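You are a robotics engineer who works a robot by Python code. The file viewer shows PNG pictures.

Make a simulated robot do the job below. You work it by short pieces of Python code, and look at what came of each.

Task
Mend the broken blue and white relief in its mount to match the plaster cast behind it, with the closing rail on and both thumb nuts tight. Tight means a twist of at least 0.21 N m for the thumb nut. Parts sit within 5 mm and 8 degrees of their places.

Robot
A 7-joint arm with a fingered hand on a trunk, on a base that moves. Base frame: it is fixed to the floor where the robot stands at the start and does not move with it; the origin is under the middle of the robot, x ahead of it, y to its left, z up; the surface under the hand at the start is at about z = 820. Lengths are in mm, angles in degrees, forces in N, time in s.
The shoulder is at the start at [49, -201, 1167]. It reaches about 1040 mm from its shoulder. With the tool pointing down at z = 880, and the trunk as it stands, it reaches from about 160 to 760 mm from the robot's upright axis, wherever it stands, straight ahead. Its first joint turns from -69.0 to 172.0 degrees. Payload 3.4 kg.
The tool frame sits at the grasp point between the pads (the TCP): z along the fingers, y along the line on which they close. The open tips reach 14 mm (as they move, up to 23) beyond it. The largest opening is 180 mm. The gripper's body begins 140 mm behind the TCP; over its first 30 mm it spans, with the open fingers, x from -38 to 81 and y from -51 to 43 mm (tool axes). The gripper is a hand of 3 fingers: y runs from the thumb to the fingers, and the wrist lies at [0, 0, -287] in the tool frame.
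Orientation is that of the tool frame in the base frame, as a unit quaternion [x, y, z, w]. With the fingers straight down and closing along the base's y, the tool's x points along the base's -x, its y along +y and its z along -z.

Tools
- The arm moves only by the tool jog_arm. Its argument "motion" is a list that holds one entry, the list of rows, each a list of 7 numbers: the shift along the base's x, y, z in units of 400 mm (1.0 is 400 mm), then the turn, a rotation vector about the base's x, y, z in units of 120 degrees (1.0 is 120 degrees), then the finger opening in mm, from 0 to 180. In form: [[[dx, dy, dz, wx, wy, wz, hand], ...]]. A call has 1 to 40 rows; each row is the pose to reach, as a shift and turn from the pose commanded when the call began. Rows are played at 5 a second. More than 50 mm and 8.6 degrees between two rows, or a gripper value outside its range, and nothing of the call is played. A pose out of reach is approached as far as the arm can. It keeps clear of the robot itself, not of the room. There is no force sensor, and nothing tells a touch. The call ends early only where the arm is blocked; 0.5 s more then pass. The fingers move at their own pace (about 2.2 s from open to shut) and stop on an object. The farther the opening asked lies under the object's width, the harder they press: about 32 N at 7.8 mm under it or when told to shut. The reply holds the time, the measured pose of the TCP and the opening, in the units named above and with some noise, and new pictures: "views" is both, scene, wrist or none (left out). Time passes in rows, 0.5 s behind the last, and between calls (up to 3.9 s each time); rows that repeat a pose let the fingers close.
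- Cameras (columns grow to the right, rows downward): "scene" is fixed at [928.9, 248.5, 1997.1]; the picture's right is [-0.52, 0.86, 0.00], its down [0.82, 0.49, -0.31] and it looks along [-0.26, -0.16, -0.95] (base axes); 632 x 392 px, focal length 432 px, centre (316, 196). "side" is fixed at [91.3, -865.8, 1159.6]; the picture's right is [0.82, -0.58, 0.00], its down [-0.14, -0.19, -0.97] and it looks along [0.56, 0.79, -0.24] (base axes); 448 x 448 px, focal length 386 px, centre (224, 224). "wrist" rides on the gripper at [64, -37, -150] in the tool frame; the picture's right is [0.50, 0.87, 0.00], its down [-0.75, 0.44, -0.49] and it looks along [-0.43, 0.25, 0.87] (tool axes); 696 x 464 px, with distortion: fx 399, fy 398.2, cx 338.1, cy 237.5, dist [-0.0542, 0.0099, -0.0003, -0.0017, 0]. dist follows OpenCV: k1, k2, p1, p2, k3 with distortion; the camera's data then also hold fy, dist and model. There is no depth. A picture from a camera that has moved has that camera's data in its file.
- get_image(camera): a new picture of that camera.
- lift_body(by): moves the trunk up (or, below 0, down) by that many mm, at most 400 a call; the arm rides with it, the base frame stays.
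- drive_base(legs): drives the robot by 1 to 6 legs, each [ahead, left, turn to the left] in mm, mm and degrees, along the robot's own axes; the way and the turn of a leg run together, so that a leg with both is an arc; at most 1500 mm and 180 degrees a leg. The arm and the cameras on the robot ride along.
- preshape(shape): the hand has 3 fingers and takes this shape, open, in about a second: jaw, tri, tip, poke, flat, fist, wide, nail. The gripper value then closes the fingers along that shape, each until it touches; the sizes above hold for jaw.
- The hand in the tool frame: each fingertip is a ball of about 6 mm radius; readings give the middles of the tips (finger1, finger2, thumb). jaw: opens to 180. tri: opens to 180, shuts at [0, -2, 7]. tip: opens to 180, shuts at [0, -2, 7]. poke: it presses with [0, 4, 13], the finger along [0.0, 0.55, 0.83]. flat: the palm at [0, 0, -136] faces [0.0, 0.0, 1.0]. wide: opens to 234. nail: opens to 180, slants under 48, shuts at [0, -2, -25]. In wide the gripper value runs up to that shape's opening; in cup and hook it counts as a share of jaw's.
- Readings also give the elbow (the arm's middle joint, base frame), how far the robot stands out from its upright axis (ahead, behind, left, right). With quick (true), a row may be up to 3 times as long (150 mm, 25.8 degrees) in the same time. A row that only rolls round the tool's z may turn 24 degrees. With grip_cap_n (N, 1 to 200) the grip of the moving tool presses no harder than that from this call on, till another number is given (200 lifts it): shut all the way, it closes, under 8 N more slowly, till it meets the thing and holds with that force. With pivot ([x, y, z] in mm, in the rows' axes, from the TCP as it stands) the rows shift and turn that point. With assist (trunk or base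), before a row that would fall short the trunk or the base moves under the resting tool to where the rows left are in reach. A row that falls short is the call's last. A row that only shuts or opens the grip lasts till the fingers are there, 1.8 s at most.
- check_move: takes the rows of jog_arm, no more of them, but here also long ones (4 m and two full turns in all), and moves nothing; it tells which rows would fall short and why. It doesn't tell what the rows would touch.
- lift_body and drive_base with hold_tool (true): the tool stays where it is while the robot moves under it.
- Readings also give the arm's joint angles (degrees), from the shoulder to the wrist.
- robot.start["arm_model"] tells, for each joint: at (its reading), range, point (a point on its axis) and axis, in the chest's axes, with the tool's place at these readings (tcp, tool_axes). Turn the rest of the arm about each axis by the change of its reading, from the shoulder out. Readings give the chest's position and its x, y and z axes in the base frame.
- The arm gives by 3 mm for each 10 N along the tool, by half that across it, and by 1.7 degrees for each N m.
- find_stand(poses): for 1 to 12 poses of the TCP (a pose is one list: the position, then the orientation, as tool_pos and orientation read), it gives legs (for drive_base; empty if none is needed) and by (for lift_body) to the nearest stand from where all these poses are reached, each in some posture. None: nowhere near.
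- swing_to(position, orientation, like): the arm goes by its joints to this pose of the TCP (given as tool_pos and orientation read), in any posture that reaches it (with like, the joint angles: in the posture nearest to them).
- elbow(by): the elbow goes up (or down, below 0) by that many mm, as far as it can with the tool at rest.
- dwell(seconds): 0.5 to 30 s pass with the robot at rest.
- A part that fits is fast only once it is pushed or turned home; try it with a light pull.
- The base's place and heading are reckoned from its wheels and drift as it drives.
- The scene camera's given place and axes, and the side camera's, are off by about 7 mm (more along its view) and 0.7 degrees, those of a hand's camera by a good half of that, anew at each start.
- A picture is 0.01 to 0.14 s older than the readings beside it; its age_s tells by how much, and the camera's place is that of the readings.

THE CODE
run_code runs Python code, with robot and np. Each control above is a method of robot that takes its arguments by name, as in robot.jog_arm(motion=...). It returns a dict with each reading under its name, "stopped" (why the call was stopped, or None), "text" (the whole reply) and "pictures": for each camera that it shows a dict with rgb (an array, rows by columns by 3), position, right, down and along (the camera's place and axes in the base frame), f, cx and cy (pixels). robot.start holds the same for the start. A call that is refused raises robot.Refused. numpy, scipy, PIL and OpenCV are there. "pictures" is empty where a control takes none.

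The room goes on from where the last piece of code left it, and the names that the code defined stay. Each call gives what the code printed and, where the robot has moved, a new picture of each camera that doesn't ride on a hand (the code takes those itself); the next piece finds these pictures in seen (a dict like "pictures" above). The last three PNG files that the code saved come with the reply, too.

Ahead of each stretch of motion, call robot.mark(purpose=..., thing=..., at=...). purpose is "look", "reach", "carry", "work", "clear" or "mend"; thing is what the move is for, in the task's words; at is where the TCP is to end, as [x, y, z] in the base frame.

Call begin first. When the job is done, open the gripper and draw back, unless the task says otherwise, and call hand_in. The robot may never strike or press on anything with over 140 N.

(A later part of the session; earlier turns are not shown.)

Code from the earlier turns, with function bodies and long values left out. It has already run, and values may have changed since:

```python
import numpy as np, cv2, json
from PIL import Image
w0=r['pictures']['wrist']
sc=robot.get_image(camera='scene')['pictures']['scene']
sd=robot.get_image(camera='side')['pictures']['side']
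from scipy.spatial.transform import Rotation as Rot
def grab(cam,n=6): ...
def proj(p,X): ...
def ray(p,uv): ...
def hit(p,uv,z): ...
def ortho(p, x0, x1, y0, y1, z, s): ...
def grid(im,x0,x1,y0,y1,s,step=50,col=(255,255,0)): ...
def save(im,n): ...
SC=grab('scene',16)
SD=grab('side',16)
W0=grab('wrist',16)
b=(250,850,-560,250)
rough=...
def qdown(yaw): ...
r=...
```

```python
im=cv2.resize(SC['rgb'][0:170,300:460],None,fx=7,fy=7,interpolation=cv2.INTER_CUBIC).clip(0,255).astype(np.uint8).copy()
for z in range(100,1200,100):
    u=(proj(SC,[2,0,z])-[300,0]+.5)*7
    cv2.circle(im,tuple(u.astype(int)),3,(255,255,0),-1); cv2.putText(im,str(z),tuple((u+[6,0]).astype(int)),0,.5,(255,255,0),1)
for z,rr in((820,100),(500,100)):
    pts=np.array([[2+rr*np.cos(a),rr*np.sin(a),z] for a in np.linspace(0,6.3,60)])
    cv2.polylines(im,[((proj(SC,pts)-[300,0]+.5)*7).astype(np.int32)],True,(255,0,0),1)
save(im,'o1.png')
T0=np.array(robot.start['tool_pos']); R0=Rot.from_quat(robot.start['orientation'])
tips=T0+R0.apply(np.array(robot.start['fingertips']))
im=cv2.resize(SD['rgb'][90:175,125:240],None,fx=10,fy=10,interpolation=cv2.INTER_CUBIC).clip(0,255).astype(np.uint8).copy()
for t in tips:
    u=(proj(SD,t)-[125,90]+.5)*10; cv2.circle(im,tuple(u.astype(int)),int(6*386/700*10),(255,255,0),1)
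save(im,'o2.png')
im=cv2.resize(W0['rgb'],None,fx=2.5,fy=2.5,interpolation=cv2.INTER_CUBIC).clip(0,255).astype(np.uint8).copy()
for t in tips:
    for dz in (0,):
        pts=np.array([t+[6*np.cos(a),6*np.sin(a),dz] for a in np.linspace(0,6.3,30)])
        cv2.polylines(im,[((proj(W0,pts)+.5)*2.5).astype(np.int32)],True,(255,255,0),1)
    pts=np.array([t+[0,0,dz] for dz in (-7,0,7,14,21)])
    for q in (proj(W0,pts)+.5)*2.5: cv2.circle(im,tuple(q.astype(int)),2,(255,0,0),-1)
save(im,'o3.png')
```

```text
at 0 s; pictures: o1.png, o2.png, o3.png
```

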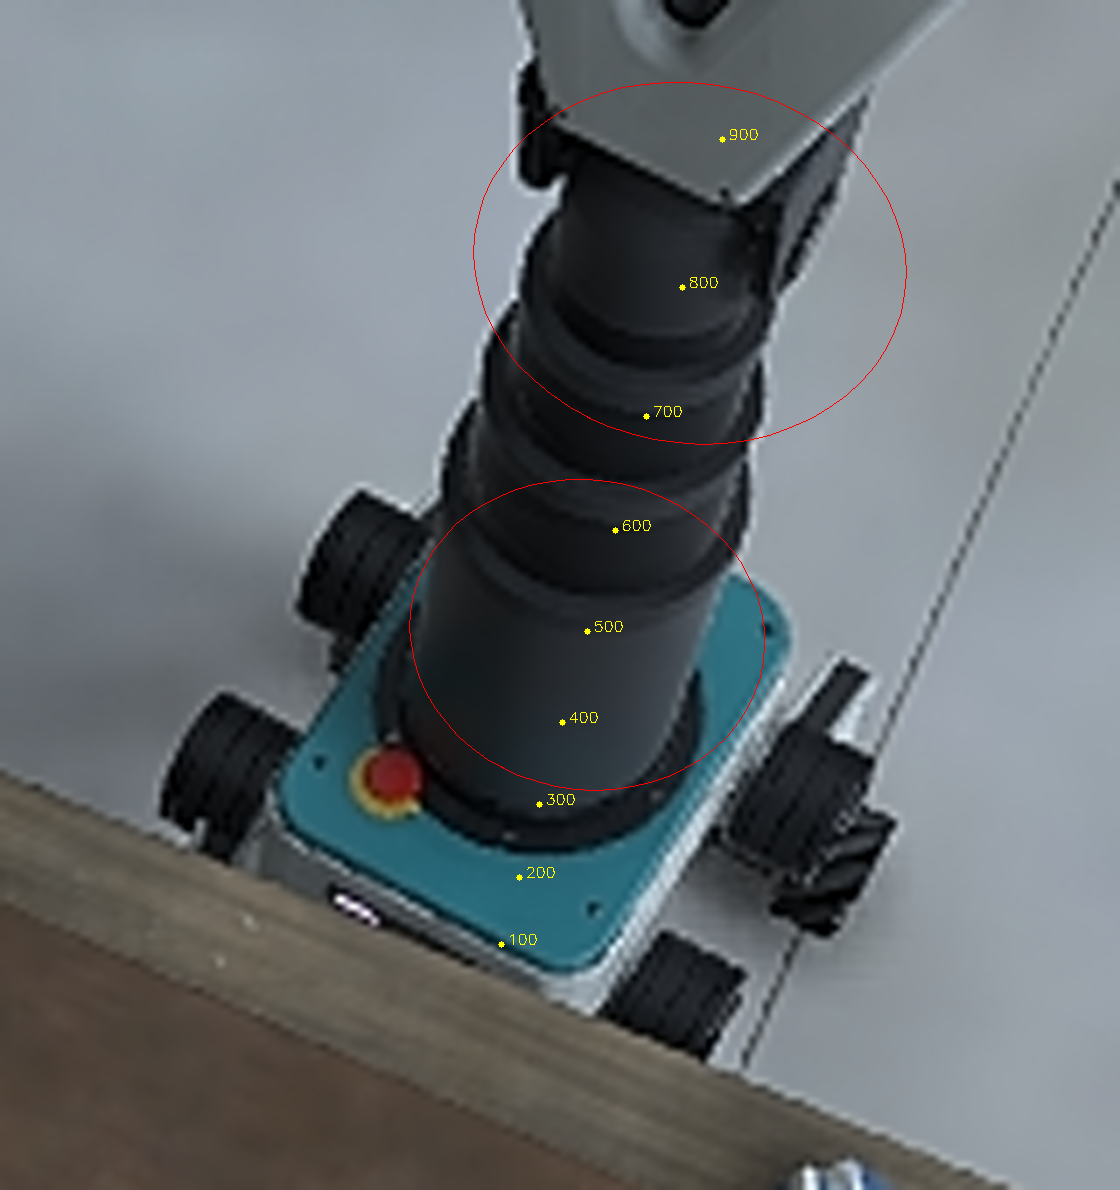

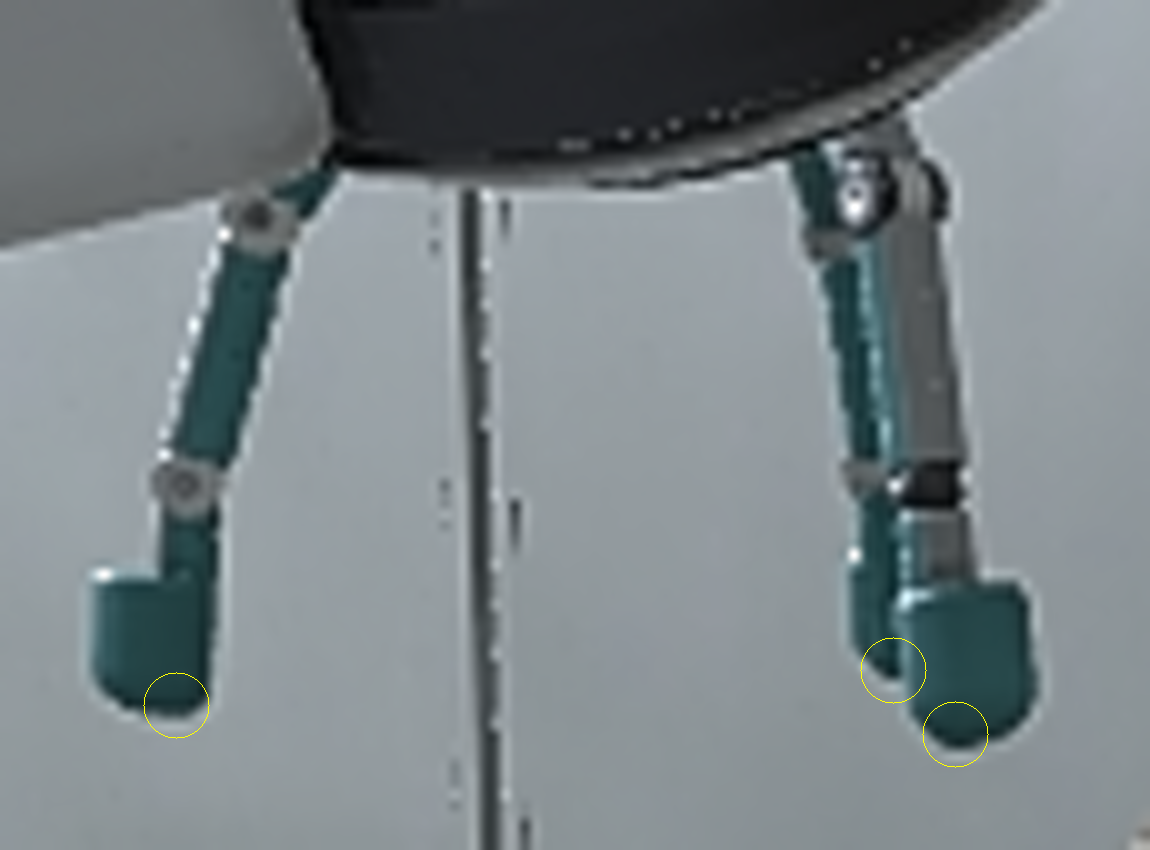

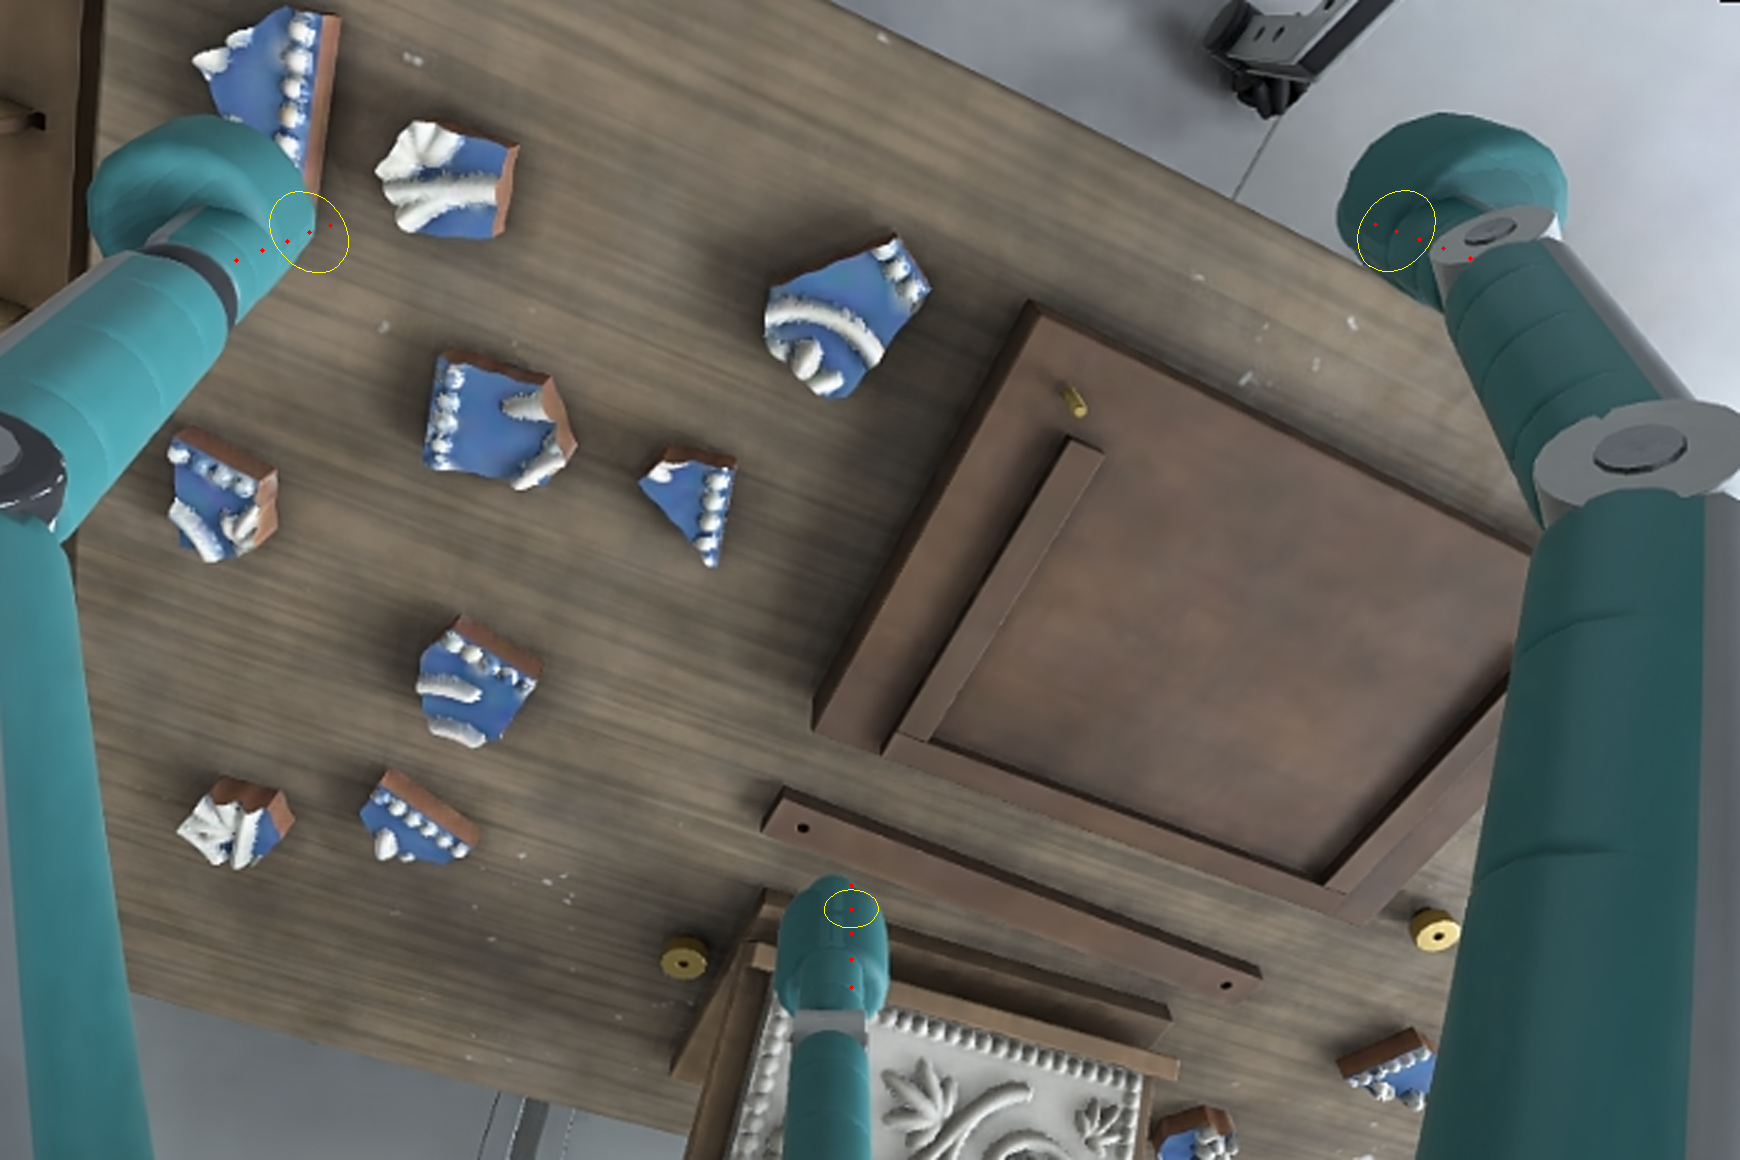

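```python
def rows_to(P0,R0,poses):
    rows=[]
    for P,R,h in poses:
        rows.append(list((np.array(P)-P0)/400)+list((R*R0.inv()).as_rotvec(degrees=True)/120)+[float(h)])
    return rows
def Rdown(yaw): return Rot.from_euler('z',yaw,degrees=True)*Rot.from_quat([0,1,0,0])
r=robot.check_move(motion=[rows_to(T0,R0,[((400,-200,950),Rdown(0),100),((300,-200,870),Rdown(0),100),((230,-200,870),Rdown(0),100),((200,-100,870),Rdown(0),100),((200,0,870),Rdown(0),100)])])
print({k:v for k,v in r.items() if k!='text'}); print(r['text'])
r=robot.check_move(motion=[rows_to(T0,R0,[((400,0,950),Rdown(0),100),((400,300,840),Rdown(0),100),((200,330,840),Rdown(0),100)])])
print(r['text'])
r=robot.check_move(motion=[rows_to(T0,R0,[((600,-400,950),Rdown(0),100),((700,-500,840),Rdown(0),100),((720,-560,840),Rdown(0),100)])])
print(r['text'])
```

```text
{'stopped': None, 'would fall short': 'row 3, 4, 5 (row 3: joint 4 at its end (1 is at the shoulder); short by 46.0 mm and 0.0 degrees; another posture of the arm reaches the last pose; with assist the robot looks for a place from which the rows are in reach)', 'fingertips at the last pose, as now bent (base frame)': [[116.0, 50.0, 864.0], [282.0, 50.0, 864.0], [199.0, -94.0, 864.0]], 'pictures': {}}
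would fall short: row 3, 4, 5 (row 3: joint 4 at its end (1 is at the shoulder); short by 46.0 mm and 0.0 degrees; another posture of the arm reaches the last pose; with assist the robot looks for a place from which the rows are in reach)
fingertips at the last pose, as now bent (base frame): [[116.0, 50.0, 864.0], [282.0, 50.0, 864.0], [199.0, -94.0, 864.0]]
would fall short: row 3 (row 3: joint 2, 7 at its end (1 is at the shoulder); short by 173.0 mm and 1.0 degrees; the last pose is in reach with the trunk moved by 150.0 mm; with assist the robot looks for a place from which the rows are in reach)
fingertips at the last pose, as now bent (base frame): [[116.0, 380.0, 834.0], [282.0, 380.0, 834.0], [199.0, 236.0, 834.0]]
would fall short: row 3 (row 3: joint 4 at its end (1 is at the shoulder); short by 22.0 mm and 0.0 degrees; the last pose is in reach with the trunk moved by -50.0 mm; with assist the robot looks for a place from which the rows are in reach)
fingertips at the last pose, as now bent (base frame): [[636.0, -510.0, 834.0], [802.0, -510.0, 834.0], [719.0, -654.0, 834.0]]
at 0 s; pictures: scene, side
```

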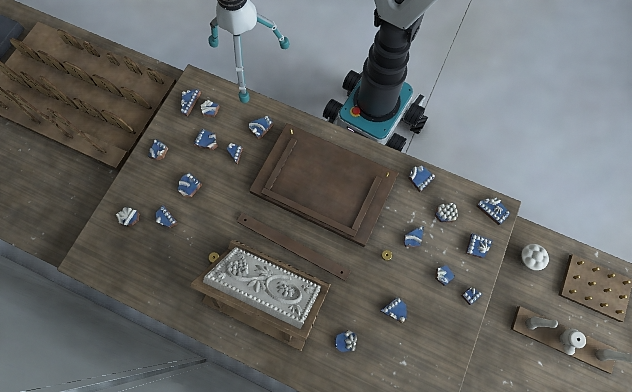

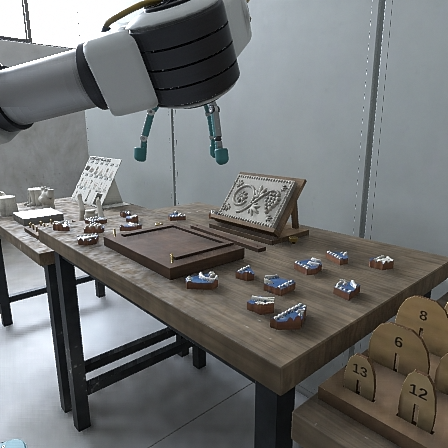

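```python
from scipy.optimize import least_squares
AM=robot.start['arm_model']; Q0=np.array(AM['at']); PT=np.array(AM['point']); AX=np.array(AM['axis']); AX/=np.linalg.norm(AX,axis=1)[:,None]
RNG=np.array(AM['range']); TC0=np.array(AM['tcp']); TA0=Rot.from_matrix(np.array(AM['tool_axes']).T).as_matrix()
def rod(a,t):
    K=np.array([[0,-a[2],a[1]],[a[2],0,-a[0]],[-a[1],a[0],0]]); return np.eye(3)+np.sin(t)*K+(1-np.cos(t))*K@K
def fk(q,cp,ca,full=False):
    R=np.array(ca).T.copy(); t=np.array(cp,float); J=[];A=[]
    for i in range(7):
        J.append(R@PT[i]+t); A.append(R@AX[i])
        Ri=rod(AX[i],np.radians(q[i]-Q0[i])); t=t+R@(PT[i]-Ri@PT[i]); R=R@Ri
    if full: return R@TC0+t,R@TA0,np.array(J),np.array(A)
    return R@TC0+t,R@TA0
def ik(P,Rm,q,cp,ca,it=60,free7=False,k=.15):
    q=np.array(q,float); mid=RNG.mean(1); half=(RNG[:,1]-RNG[:,0])/2
    lo,hi=RNG[:,0].copy(),RNG[:,1].copy()
    if free7: lo[6],hi[6]=-999,999
    for n in range(it):
        p,R,J,A=fk(q,cp,ca,True)
        e=np.r_[(P-p)/300,Rot.from_matrix(Rm@R.T).as_rotvec()]
        Jm=np.vstack([np.cross(A,p-J).T/300,A.T])
        Ji=Jm.T@np.linalg.inv(Jm@Jm.T+1e-3*np.eye(6))
        u=(q-mid)/half; g=-u**7*1.0
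        if free7: g[6]=0
        dq=Ji@e+(np.eye(7)-Ji@Jm)@g*(k if n<it-8 else 0)
        dq*=min(1,.3/max(1e-9,np.abs(dq).max()))
        q=np.clip(q+np.degrees(dq),lo,hi)
    p,R=fk(q,cp,ca)
    return q,np.linalg.norm(P-p)+5*np.degrees(Rot.from_matrix(Rm@R.T).magnitude())
CP0=np.array(robot.start['chest position']); CA0=np.array(robot.start['chest axes'])
print(fk(Q0,CP0,CA0)[0])
for dz in (0,100):
  print('trunk',dz)
  ys=list(range(500,-701,-100)); print('     ',' '.join('%5d'%y for y in ys))
  for x in range(750,100,-75):
    out=[]
    for y in ys:
        q,e=ik(np.array([x,y,860.]),Rdown(140).as_matrix(),[70,50,-60,90,-60,80,0],CP0+[0,0,dz],CA0,free7=True)
        m=np.minimum(q-RNG[:,0],RNG[:,1]-q)[:6]
        out.append('%3d/%d'%(m.min(),m.argmin()+1) if e<3 else '    .')
    print('%5d'%x,' '.join(out))
```

```text
[ 478.84993 -201.37274 1112.58215]
trunk 0
        500   400   300   200   100     0  -100  -200  -300  -400  -500  -600  -700
  750     .     .     .     .     .  19/4  26/6  26/6  26/6  19/4     .     .     .
  675     .     .     .     .  21/2  28/6  28/6  28/6  27/6  26/6  25/6   1/4     .
  600     .     .     .  14/2  29/6  29/6  29/6  28/6  27/6  26/6  25/6  25/6     .
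  525     .     .   1/2  19/2  31/6  30/6  29/6  27/6  26/6  25/6  24/6  24/6  24/6
  450     .     .   5/2  20/2  32/6  31/6  29/6  26/6  24/6  24/6  26/6  27/6  25/6
  375     .     .   5/2  20/2  33/6  26/4  19/4  16/4  19/4  26/4  33/6  35/6  33/6
  300     .     .   3/2  17/2  28/4  15/4   7/4   4/4   7/4  15/4  27/4  34/2  37/2
  225     .     .     .  11/2  20/4   6/4     .     .     .   6/4  20/4  23/2  27/2
  150     .     .     .   4/2  15/4   0/4     .     .     .     .  10/2  13/2  18/2
trunk 100
        500   400   300   200   100     0  -100  -200  -300  -400  -500  -600  -700
  750     .     .     .     .     .   9/4  26/4  31/4  27/4   9/4     .     .     .
  675     .     .     .     .  20/2  33/6  34/6  33/6  33/6  33/6  33/6     .     .
  600     .     .     .  12/2  28/2  34/6  34/6  33/6  33/6  33/6  34/6  33/6     .
  525     .     .   0/2  18/2  33/2  34/6  33/6  33/6  33/6  34/6  35/6  35/6  34/6
  450     .     .   4/2  20/2  34/6  34/6  33/6  32/6  33/6  36/6  39/6  40/6  38/6
  375     .     .   5/2  19/2  34/2  29/4  22/4  19/4  22/4  29/4  40/4  48/6  46/6
  300     .     .   3/2  17/2  31/4  19/4  10/4   7/4  10/4  19/4  31/4  39/2  42/2
  225     .     .   0/2  12/2  23/4  10/4   0/4     .   0/4  10/4  23/4  30/2  34/2
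  150     .     .     .   6/2  16/2   3/4     .     .     .   3/4  18/4  21/2  26/2
at 0 s; pictures: none, as the robot has not moved
```

```python
for (x,y) in [(790,-200),(820,-200),(850,-200),(880,-200),(920,-200),(960,-200),(560,-790),(600,-790),(560,-850)]:
    r=robot.check_move(motion=[rows_to(T0,R0,[((500,-200,1000),Rdown(60),100),((x,y,835),Rdown(120),100)])])
    print(x,y,r['would fall short'])
```

```text
Traceback (most recent call last):
  File "code7", line 4, in <module>
    print(x,y,r['would fall short'])
              ~^^^^^^^^^^^^^^^^^^^^
KeyError: 'would fall short'
at 0 s; pictures: scene, side
```

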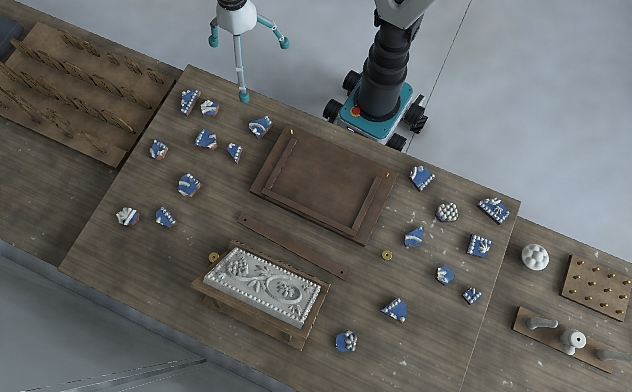

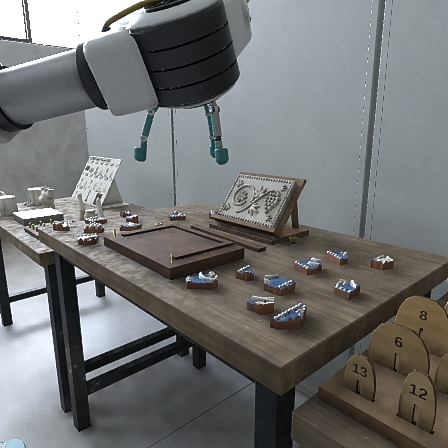

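```python
for (x,y) in [(790,-200),(820,-200),(850,-200),(880,-200),(920,-200),(960,-200),(560,-790),(600,-790),(560,-850)]:
    r=robot.check_move(motion=[rows_to(T0,R0,[((500,-200,1000),Rdown(60),100),((x,y,835),Rdown(120),100)])])
    print(x,y,r['text'].split('\n')[0])
print(r.keys())
```

```text
790 -200 every row is in reach
820 -200 would fall short: row 2 (row 2: joint 4 at its end (1 is at the shoulder); short by 30.0 mm and 5.0 degrees; the last pose is in reach with the trunk moved by -50.0 mm; with assist the robot looks for a place from which the rows are in reach)
850 -200 would fall short: row 2 (row 2: joint 4 at its end (1 is at the shoulder); short by 62.0 mm and 10.0 degrees; the last pose is in reach with the trunk moved by -150.0 mm; with assist the robot looks for a place from which the rows are in reach)
880 -200 would fall short: row 2 (row 2: joint 4 at its end (1 is at the shoulder); short by 93.0 mm and 14.0 degrees; the last pose is in reach with the trunk moved by -200.0 mm; with assist the robot looks for a place from which the rows are in reach)
920 -200 would fall short: row 2 (row 2: joint 4 at its end (1 is at the shoulder); short by 136.0 mm and 18.0 degrees; no clear posture reaches the last pose from here; it does with the base 200.0 mm ahead and 0.0 to the left; with assist the robot looks for a place from which the rows are in reach)
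960 -200 would fall short: row 2 (row 2: joint 4 at its end (1 is at the shoulder); short by 178.0 mm and 22.0 degrees; no clear posture reaches the last pose from here; it does with the base 200.0 mm ahead and 0.0 to the left and the trunk moved by -150.0; with assist the robot looks for a place from which the rows are in reach)
560 -790 would fall short: row 2 (row 2: joint 4 at its end (1 is at the shoulder); short by 44.0 mm and 4.0 degrees; the last pose is in reach with the trunk moved by -100.0 mm; with assist the robot looks for a place from which the rows are in reach)
600 -790 would fall short: row 2 (row 2: joint 4 at its end (1 is at the shoulder); short by 78.0 mm and 8.0 degrees; no clear posture reaches the last pose from here; it does with the base 0.0 mm ahead and -100.0 to the left and the trunk moved by -150.0; it does with the tool turned by [-8.0, -29.0, 0.0] degrees about the base axes; with assist the robot looks for a place from which the rows are in reach)
560 -850 would fall short: row 2 (row 2: joint 4 at its end (1 is at the shoulder); short by 101.0 mm and 9.0 degrees; no clear posture reaches the last pose from here; it does with the base 71.0 mm ahead and -71.0 to the left and the trunk moved by -150.0; it does with the tool turned by [-26.0, -15.0, 0.0] degrees about the base axes; with assist the robot looks for a place from which the rows are in reach)
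dict_keys(['stopped', 'text', 'would fall short', 'fingertips at the last pose, as now bent (base frame)', 'pictures'])
at 0 s; pictures: scene, side
```

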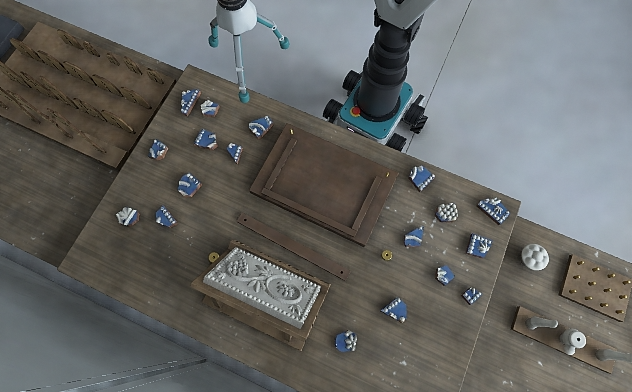

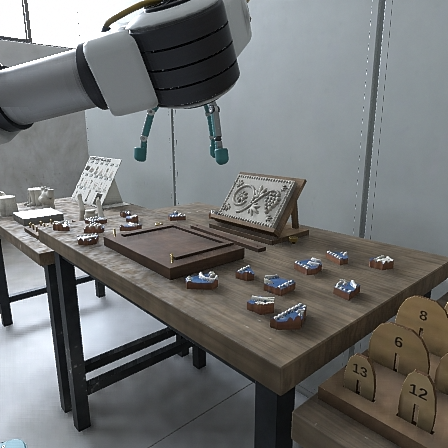

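```python
import pickle
VIEWS=[]
def addview(p,st,tag):
    p=dict(p); p['tag']=tag; p['st']={k:v for k,v in st.items() if k not in('pictures','text','arm_model')}; p['rgb']=p['rgb'].astype(np.float32); VIEWS.append(p); return p
addview(W0,robot.start,'start')
ST=None
def show_st(r):
    print({k:r[k] for k in ('stopped','time_s','tool_pos','orientation','width','joint angles','chest position','robot x, y, heading') if k in r})
robot.mark(purpose='reach',thing='a stand in front of the mount, in reach of all shards',at=[614,134,1110])
th=np.radians(22)
# an arc: chord is rotated by half the turn
ch=np.array([88,144.]); h=th/2; L=np.array([[np.cos(h),np.sin(h)],[-np.sin(h),np.cos(h)]])@ch*h/np.sin(h)
print(L)
ST=robot.drive_base(legs=[[float(L[0]),float(L[1]),22.]]); print(ST['text'])
V=addview(grab('wrist',12),ST,'afterdrive')
save(cv2.resize(V['rgb'],None,fx=2.5,fy=2.5,interpolation=cv2.INTER_CUBIC),'o1.png')
```

```text
[114.56216048 125.33163214]
time_s: 2.2
tool_pos: [612.4, 133.2, 1110.4]
orientation: [-0.19, 0.982, 0.0, 0.0]
width: 180.0
shape: jaw
fingertips: [[83.9, 48.5, 7.0], [-82.6, 48.1, 6.6], [0.5, -95.6, 6.7]]
joint angles: [109.5, 49.5, -73.7, 97.5, -76.5, 115.3, 142.3]
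elbow: [554.0, -183.3, 1241.5]
trunk travel left (down, up): [-275.0, 267.0]
robot x, y, heading: [88.4, 145.4, 22.1]
stands out: [592.0, 290.0, 270.0, 559.0]
chest position: [120.2, 152.0, 1169.3]
chest axes: [[0.9233, 0.3711, -0.0992], [-0.3725, 0.928, 0.0043], [0.0936, 0.033, 0.9951]]
at 2 s; pictures: scene, side, o1.png
```

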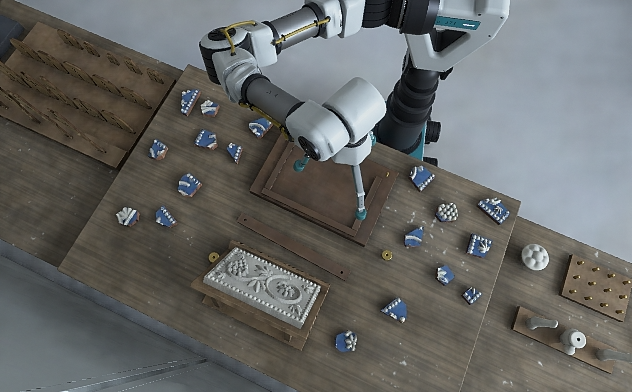

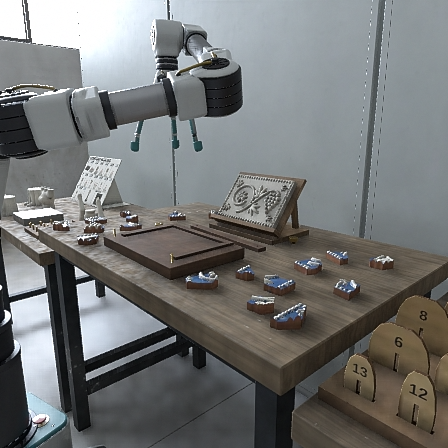

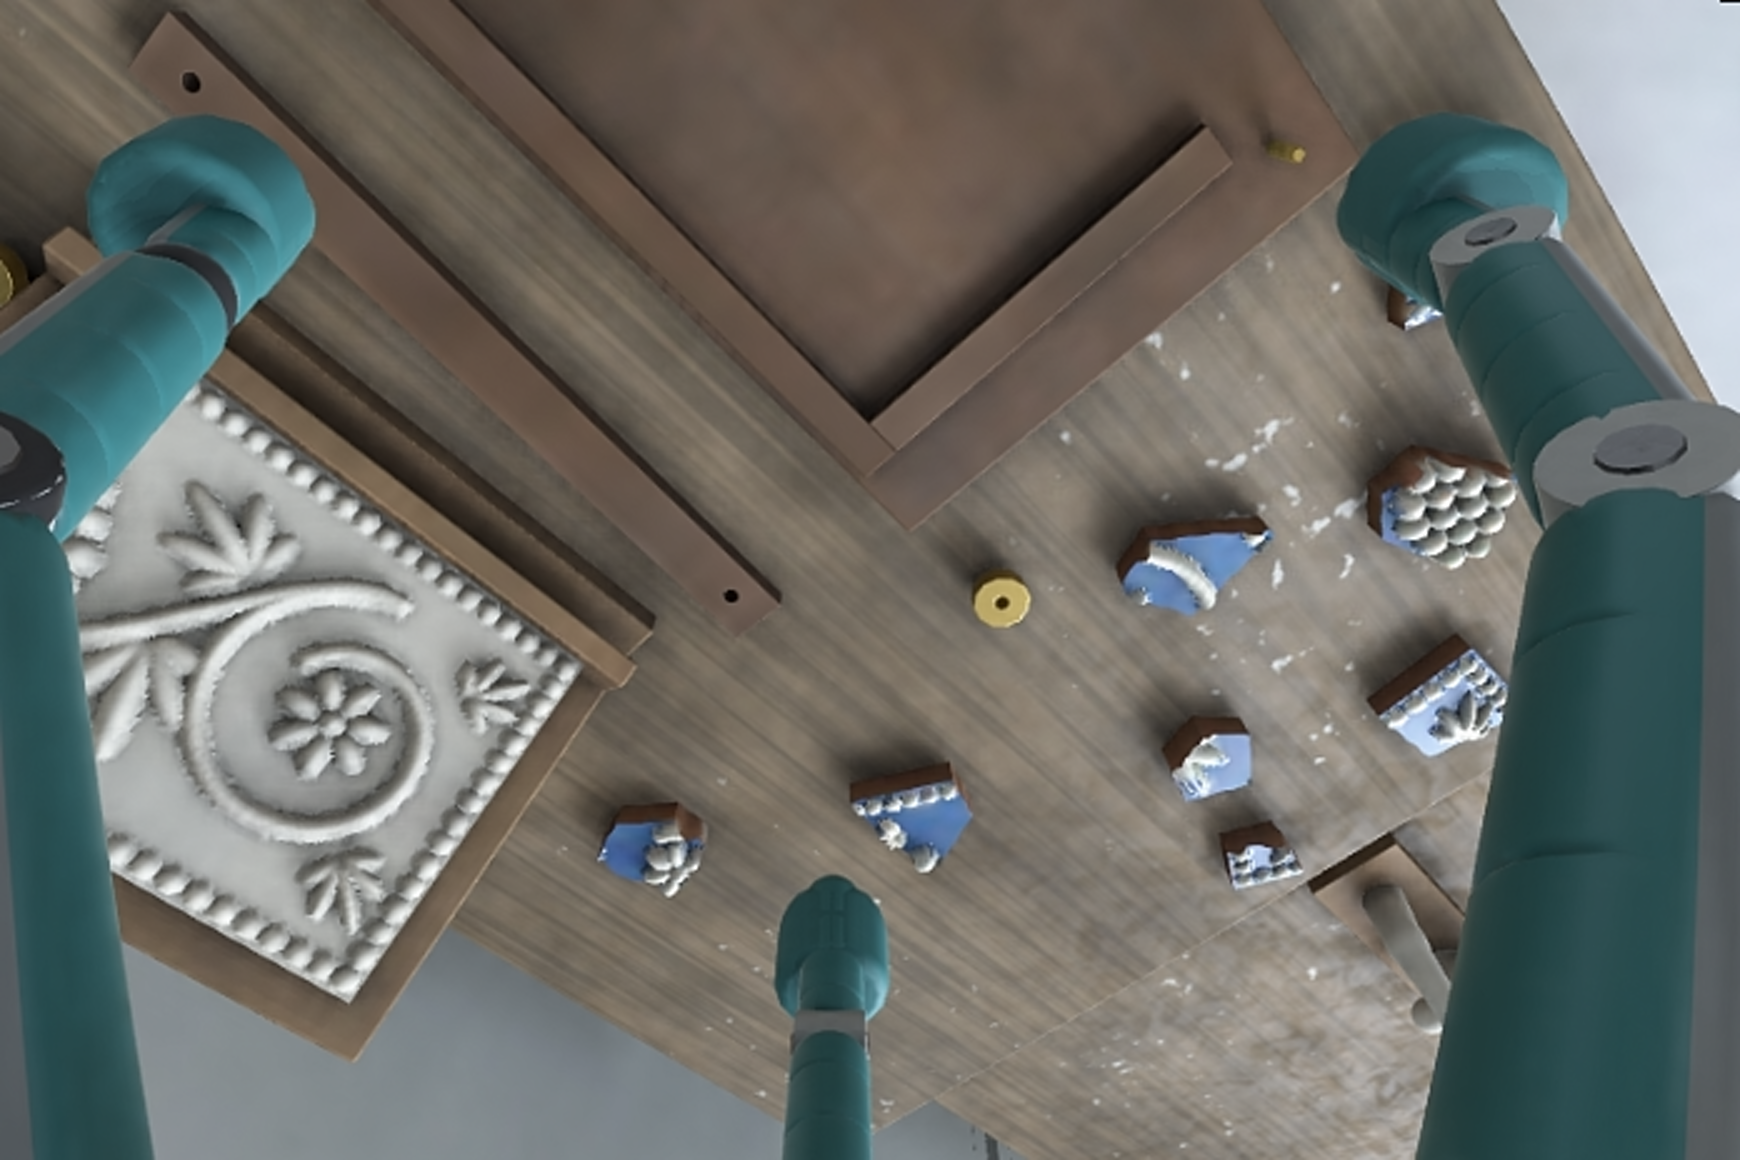

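```python
from scipy.spatial.transform import Slerp
# camera in tool frame (nominal), from the two views
def cam_in_tool(v):
    R=Rot.from_quat(v['st']['orientation']); return R.inv().apply(v['position']-v['st']['tool_pos']), R.inv().as_matrix()@np.array([v['right'],v['down'],v['along']]).T
for v in VIEWS: print(*cam_in_tool(v))
CT=np.array([64.,-37,-150]); a=np.radians(29.5); rt=np.array([.5,np.sqrt(3)/2,0]); al=np.array([-np.sqrt(3)/2*np.sin(a),.5*np.sin(a),np.cos(a)]); CR=np.array([rt,np.cross(al,rt),al]).T
print(CR)
def campose(P,R):
    M=R.as_matrix()@CR
    return dict(position=np.array(P)+R.apply(CT),right=M[:,0],down=M[:,1],along=M[:,2],f=399.,fy=398.2,cx=338.1,cy=237.5,dist=W0['dist'])
fm=np.zeros((464,696),np.uint8)
for poly in ([(0,330),(85,220),(130,120),(240,110),(320,200),(235,335),(80,545),(160,1160),(0,1160)],[(1335,200),(1380,120),(1480,105),(1570,170),(1580,250),(1740,430),(1740,1160),(1410,1160),(1480,800),(1525,530),(1430,320)],[(770,1160),(770,940),(830,868),(895,940),(885,1160)]):
    cv2.fillPoly(fm,[(np.array(poly)/2.5).astype(np.int32)],1)
FM180=fm
def viewpose(tgt,az,off,dist):
    R=Rot.from_euler('z',az,degrees=True)*Rot.from_euler('y',29.5-off,degrees=True)*Rdown(-30)
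    al=R.apply(CR[:,2]); return np.array(tgt)-al*dist-R.apply(CT),R
def visible(c,xy,rad=42):
    pts=np.array([[xy[0]+rad*np.cos(t),xy[1]+rad*np.sin(t),835] for t in np.linspace(0,6.28,13)]+[[*xy,835]])
    u=proj(c,pts)
    ok=(u[:,0]>0)&(u[:,0]<695)&(u[:,1]>0)&(u[:,1]<463)
    if not ok.all(): return False
    return not FM180[u[:,1].astype(int),u[:,0].astype(int)].any()
def chest(): return np.array(ST['chest position']),np.array(ST['chest axes'])
def search(keys,center,azs,offs,dists):
    res=[]
    for d in dists:
      for az in azs:
        for off in offs:
          for dx in range(-80,81,20):
            for dy in range(-80,81,20):
                P,R=viewpose([center[0]+dx,center[1]+dy,835],az,off,d); c=campose(P,R)
                if all(visible(c,rough[k]) for k in keys):
                    mo=max(np.degrees(np.arctan2(np.hypot(*(c['position'][:2]-rough[k])),c['position'][2]-835)) for k in keys)
                    res.append((round(mo+d/10,1),round(mo),d,az,off,dx,dy))
    res.sort(); out=[]
    for r_ in res[:400]:
        _,mo,d,az,off,dx,dy=r_
        if any(o[3]==az for o in out): continue
        P,R=viewpose([center[0]+dx,center[1]+dy,835],az,off,d)
        q,e=ik(P,R.as_matrix(),[70,50,-60,90,-60,80,0],*chest())
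        if e<3: out.append(r_); print(r_,P.round(),q.round())
    return out
s1=search('JKLMN',(470,400),range(90,260,20),(0,10,20),(280,310,340))
s2=search('OPQR',(760,430),range(90,260,20),(0,10,20),(310,340,370,400))
```

```text
[  63.1  -37.3 -150.6] [[ 4.992e-01 -7.548e-01 -4.256e-01]
 [ 8.665e-01  4.343e-01  2.460e-01]
 [-8.000e-04 -4.916e-01  8.708e-01]]
[  63.64384621  -35.52451041 -149.6       ] [[ 4.99372826e-01 -7.54697311e-01 -4.25595352e-01]
 [ 8.66394131e-01  4.34666101e-01  2.45790716e-01]
 [-5.00000000e-04 -4.91500000e-01  8.70900000e-01]]
[[ 0.5        -0.75375014 -0.42645131]
 [ 0.8660254   0.43517785  0.24621178]
 [ 0.         -0.49242356  0.8703557 ]]
(np.float64(53.3), 25, 280, 170, 0, 0, 0) [479. 398. 948.] [ 123.   -1. -107.  102.  -89.   88.   71.]
(np.float64(53.3), 25, 280, 190, 0, 0, 0) [479. 402. 948.] [ 120.    5. -103.  110.  -97.   84.   57.]
(np.float64(53.3), 25, 280, 210, 0, 0, 0) [478. 405. 948.] [ 115.   13.  -98.  117. -104.   81.   38.]
(np.float64(54.0), 26, 280, 150, 0, -20, -20) [458. 375. 948.] [ 124.   -5. -110.   98.  -79.   91.   87.]
(np.float64(55.6), 22, 340, 110, 10, -40, 40) [ 443.  403. 1004.] [ 126.   -4. -110.   82.  -60.   94.  108.]
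(np.float64(56.9), 23, 340, 90, 0, -20, 20) [ 450.  410. 1008.] [ 124.  -12. -118.   66.  -51.  104.  117.]
(np.float64(57.1), 26, 310, 230, 0, -40, 0) [436. 407. 978.] [ 114.   18.  -91.  123. -102.   78.   20.]
(np.float64(60.1), 29, 310, 130, 0, -60, -40) [416. 353. 978.] [ 129.   -7. -111.   95.  -65.   94.  102.]
(np.float64(61.4), 27, 340, 250, 0, 60, 0) [ 533.  409. 1008.] [101.  32. -80. 111. -97.  76. -27.]
(np.float64(61.5), 27, 340, 210, 0, 0, 0) [ 768.  435. 1008.] [ 106.   21.  -89.   74. -103.   76.  -13.]
(np.float64(61.5), 27, 340, 230, 0, 0, 0) [ 766.  437. 1008.] [100.  25. -82.  74. -99.  73. -38.]
(np.float64(61.5), 27, 340, 250, 0, 0, 0) [ 763.  439. 1008.] [ 96.  26. -76.  69. -92.  74. -66.]
(np.float64(61.5), 30, 310, 190, 0, -20, -20) [749. 412. 978.] [ 109.   18.  -97.   78. -105.   81.   13.]
(np.float64(66.2), 26, 400, 170, 0, -40, -60) [ 729.  368. 1068.] [ 122.   15. -104.   76.  -93.   90.   29.]
(np.float64(66.5), 27, 400, 110, 10, -40, 20) [ 737.  403. 1063.] [ 113.  -11. -104.   16.  -87.  110.   54.]
at 2 s; pictures: none, as the robot has not moved
```

```python
CMD=dict(P=np.array([612.7,132.6,1110.2]),R=Rdown(22.0),h=180.)
LOG=[]
def mkpath(wps,start=None,vmax=45,wmax=8.2,blend=25,acc=14,ease=True):
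    """wps: list of dict(P,R,h,v(optional speed in mm/row of the leg),b(optional blend at this point)). returns list of (P,R,h)"""
    s0=start or CMD
    pts=[dict(P=np.array(s0['P'],float),R=s0['R'],h=s0['h'])]
    for w in wps:
        w=dict(w); w['P']=np.array(w.get('P',pts[-1]['P']),float); w.setdefault('R',pts[-1]['R']); w.setdefault('h',pts[-1]['h']); pts.append(w)
    # dense samples
    Ps=[pts[0]['P']];Qs=[pts[0]['R'].as_quat()];Hs=[pts[0]['h']];Vs=[];idx=[0]
    for a,b in zip(pts[:-1],pts[1:]):
        rv=(b['R']*a['R'].inv()).as_rotvec(degrees=True)
        L=max(np.linalg.norm(b['P']-a['P']),np.linalg.norm(rv)*vmax/wmax,abs(b['h']-a['h'])*b.get('hk',0.0),1e-6); n=max(2,int(np.ceil(L/.5)))
        t=np.arange(1,n+1)/n
        Ps+=list(a['P']+t[:,None]*(b['P']-a['P'])); q=(Rot.from_rotvec(t[:,None]*rv,degrees=True)*a['R']).as_quat()
        for k in q:
            Qs.append(k if k@Qs[-1]>0 else -k)
        Hs+=list(a['h']+t*(b['h']-a['h'])); Vs+=[(b.get('v',vmax),L/n)]*n; idx.append(len(Ps)-1)
    X=np.c_[np.array(Ps),np.array(Qs),Hs]; Y=X.copy()
    for j in range(1,len(pts)-1):
        m=int(min(pts[j].get('b',blend)/.5,(idx[j]-idx[j-1])*.5,(idx[j+1]-idx[j])*.5))
        if m>1:
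            t=np.linspace(0,1,2*m+1)[:,None]; Y[idx[j]-m:idx[j]+m+1]=(1-t)**2*X[idx[j]-m]+2*t*(1-t)*X[idx[j]]+t*t*X[idx[j]+m]
    v=np.array([a for a,_ in Vs],float); ds=np.array([b for _,b in Vs]); v=np.r_[v[0],v]
    if ease: v[0]=min(v[0],5); v[-1]=min(v[-1],2.5)
    for i in range(1,len(v)): v[i]=min(v[i],np.sqrt(v[i-1]**2+2*acc*ds[i-1]))
    for i in range(len(v)-2,-1,-1): v[i]=min(v[i],np.sqrt(v[i+1]**2+2*acc*ds[i]))
    T=np.r_[0,np.cumsum(ds/((v[1:]+v[:-1])/2))]; n=max(1,int(np.ceil(T[-1]-1e-6))); tt=np.arange(1,n+1)*T[-1]/n
    Z=np.stack([np.interp(tt,T,Y[:,k]) for k in range(8)],1)
    return [(z[:3],Rot.from_quat(z[3:7]),float(np.clip(z[7],0,180))) for z in Z]
def play(poses,check=True,**kw):
    global ST
    for i in range(0,len(poses),40):
        ch=poses[i:i+40]; rows=rows_to(CMD['P'],CMD['R'],ch)
        if check:
            c=robot.check_move(motion=[rows])
            if 'would fall short' in c: raise RuntimeError(c['would fall short'])
        r=robot.jog_arm(motion=[rows],views='none',**kw); ST=r
        CMD.update(P=np.array(ch[-1][0]),R=ch[-1][1],h=ch[-1][2])
        e=np.array(r['tool_pos'])-CMD['P']; er=(Rot.from_quat(r['orientation'])*CMD['R'].inv()).as_rotvec(degrees=True)
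        LOG.append((r['time_s'],CMD['P'].copy(),e,er))
        print('t',r['time_s'],'rows',len(ch),'cmd',CMD['P'].round(1),'err',e.round(1),er.round(1),'w',r['width'],'q',np.round(r['joint angles']).astype(int),'chest',r['chest position'],'STOP '+str(r['stopped']) if r['stopped'] else '')
        if r['stopped'] or np.linalg.norm(e)>8:
            print(r['text']); raise RuntimeError('stopped')
    return r
def look(tag,n=10):
    p=addview(grab('wrist',n),ST,tag); p['cmd']=dict(CMD); return p
def big(v,s=2.5): return cv2.resize(v['rgb'],None,fx=s,fy=s,interpolation=cv2.INTER_CUBIC)
P1,R1=viewpose([470,400,835],170,0,290)
P2,R2=viewpose([742,412,835],190,0,315)
robot.mark(purpose='look',thing='the blue and white shards left of the mount',at=P1.tolist())
play(mkpath([dict(P=P1,R=R1,h=180)])); V1=look('left1'); save(big(V1),'o1.png')
robot.mark(purpose='look',thing='the far blue and white shards left of the mount',at=P2.tolist())
play(mkpath([dict(P=P2,R=R2,h=180)])); V2=look('left2'); save(big(V2),'o2.png')
```

```text
t 7.1 rows 18 cmd [479.4 398.3 958. ] err [-2.1  1.  -0.6] [ 0.2 -0.2 -0.1] w 180.0 q [ 118   -1 -100  101  -92   95   71] chest [119.4, 156.2, 1166.8] 
t 9.5 rows 9 cmd [751.4 413.6 983. ] err [-1.2  0.1  1.1] [ 0.2  0.  -0.2] w 180.0 q [ 117   16 -105   78  -98   77   14] chest [123.0, 155.5, 1156.8]
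at 10 s; pictures: scene, side, o1.png, o2.png
```

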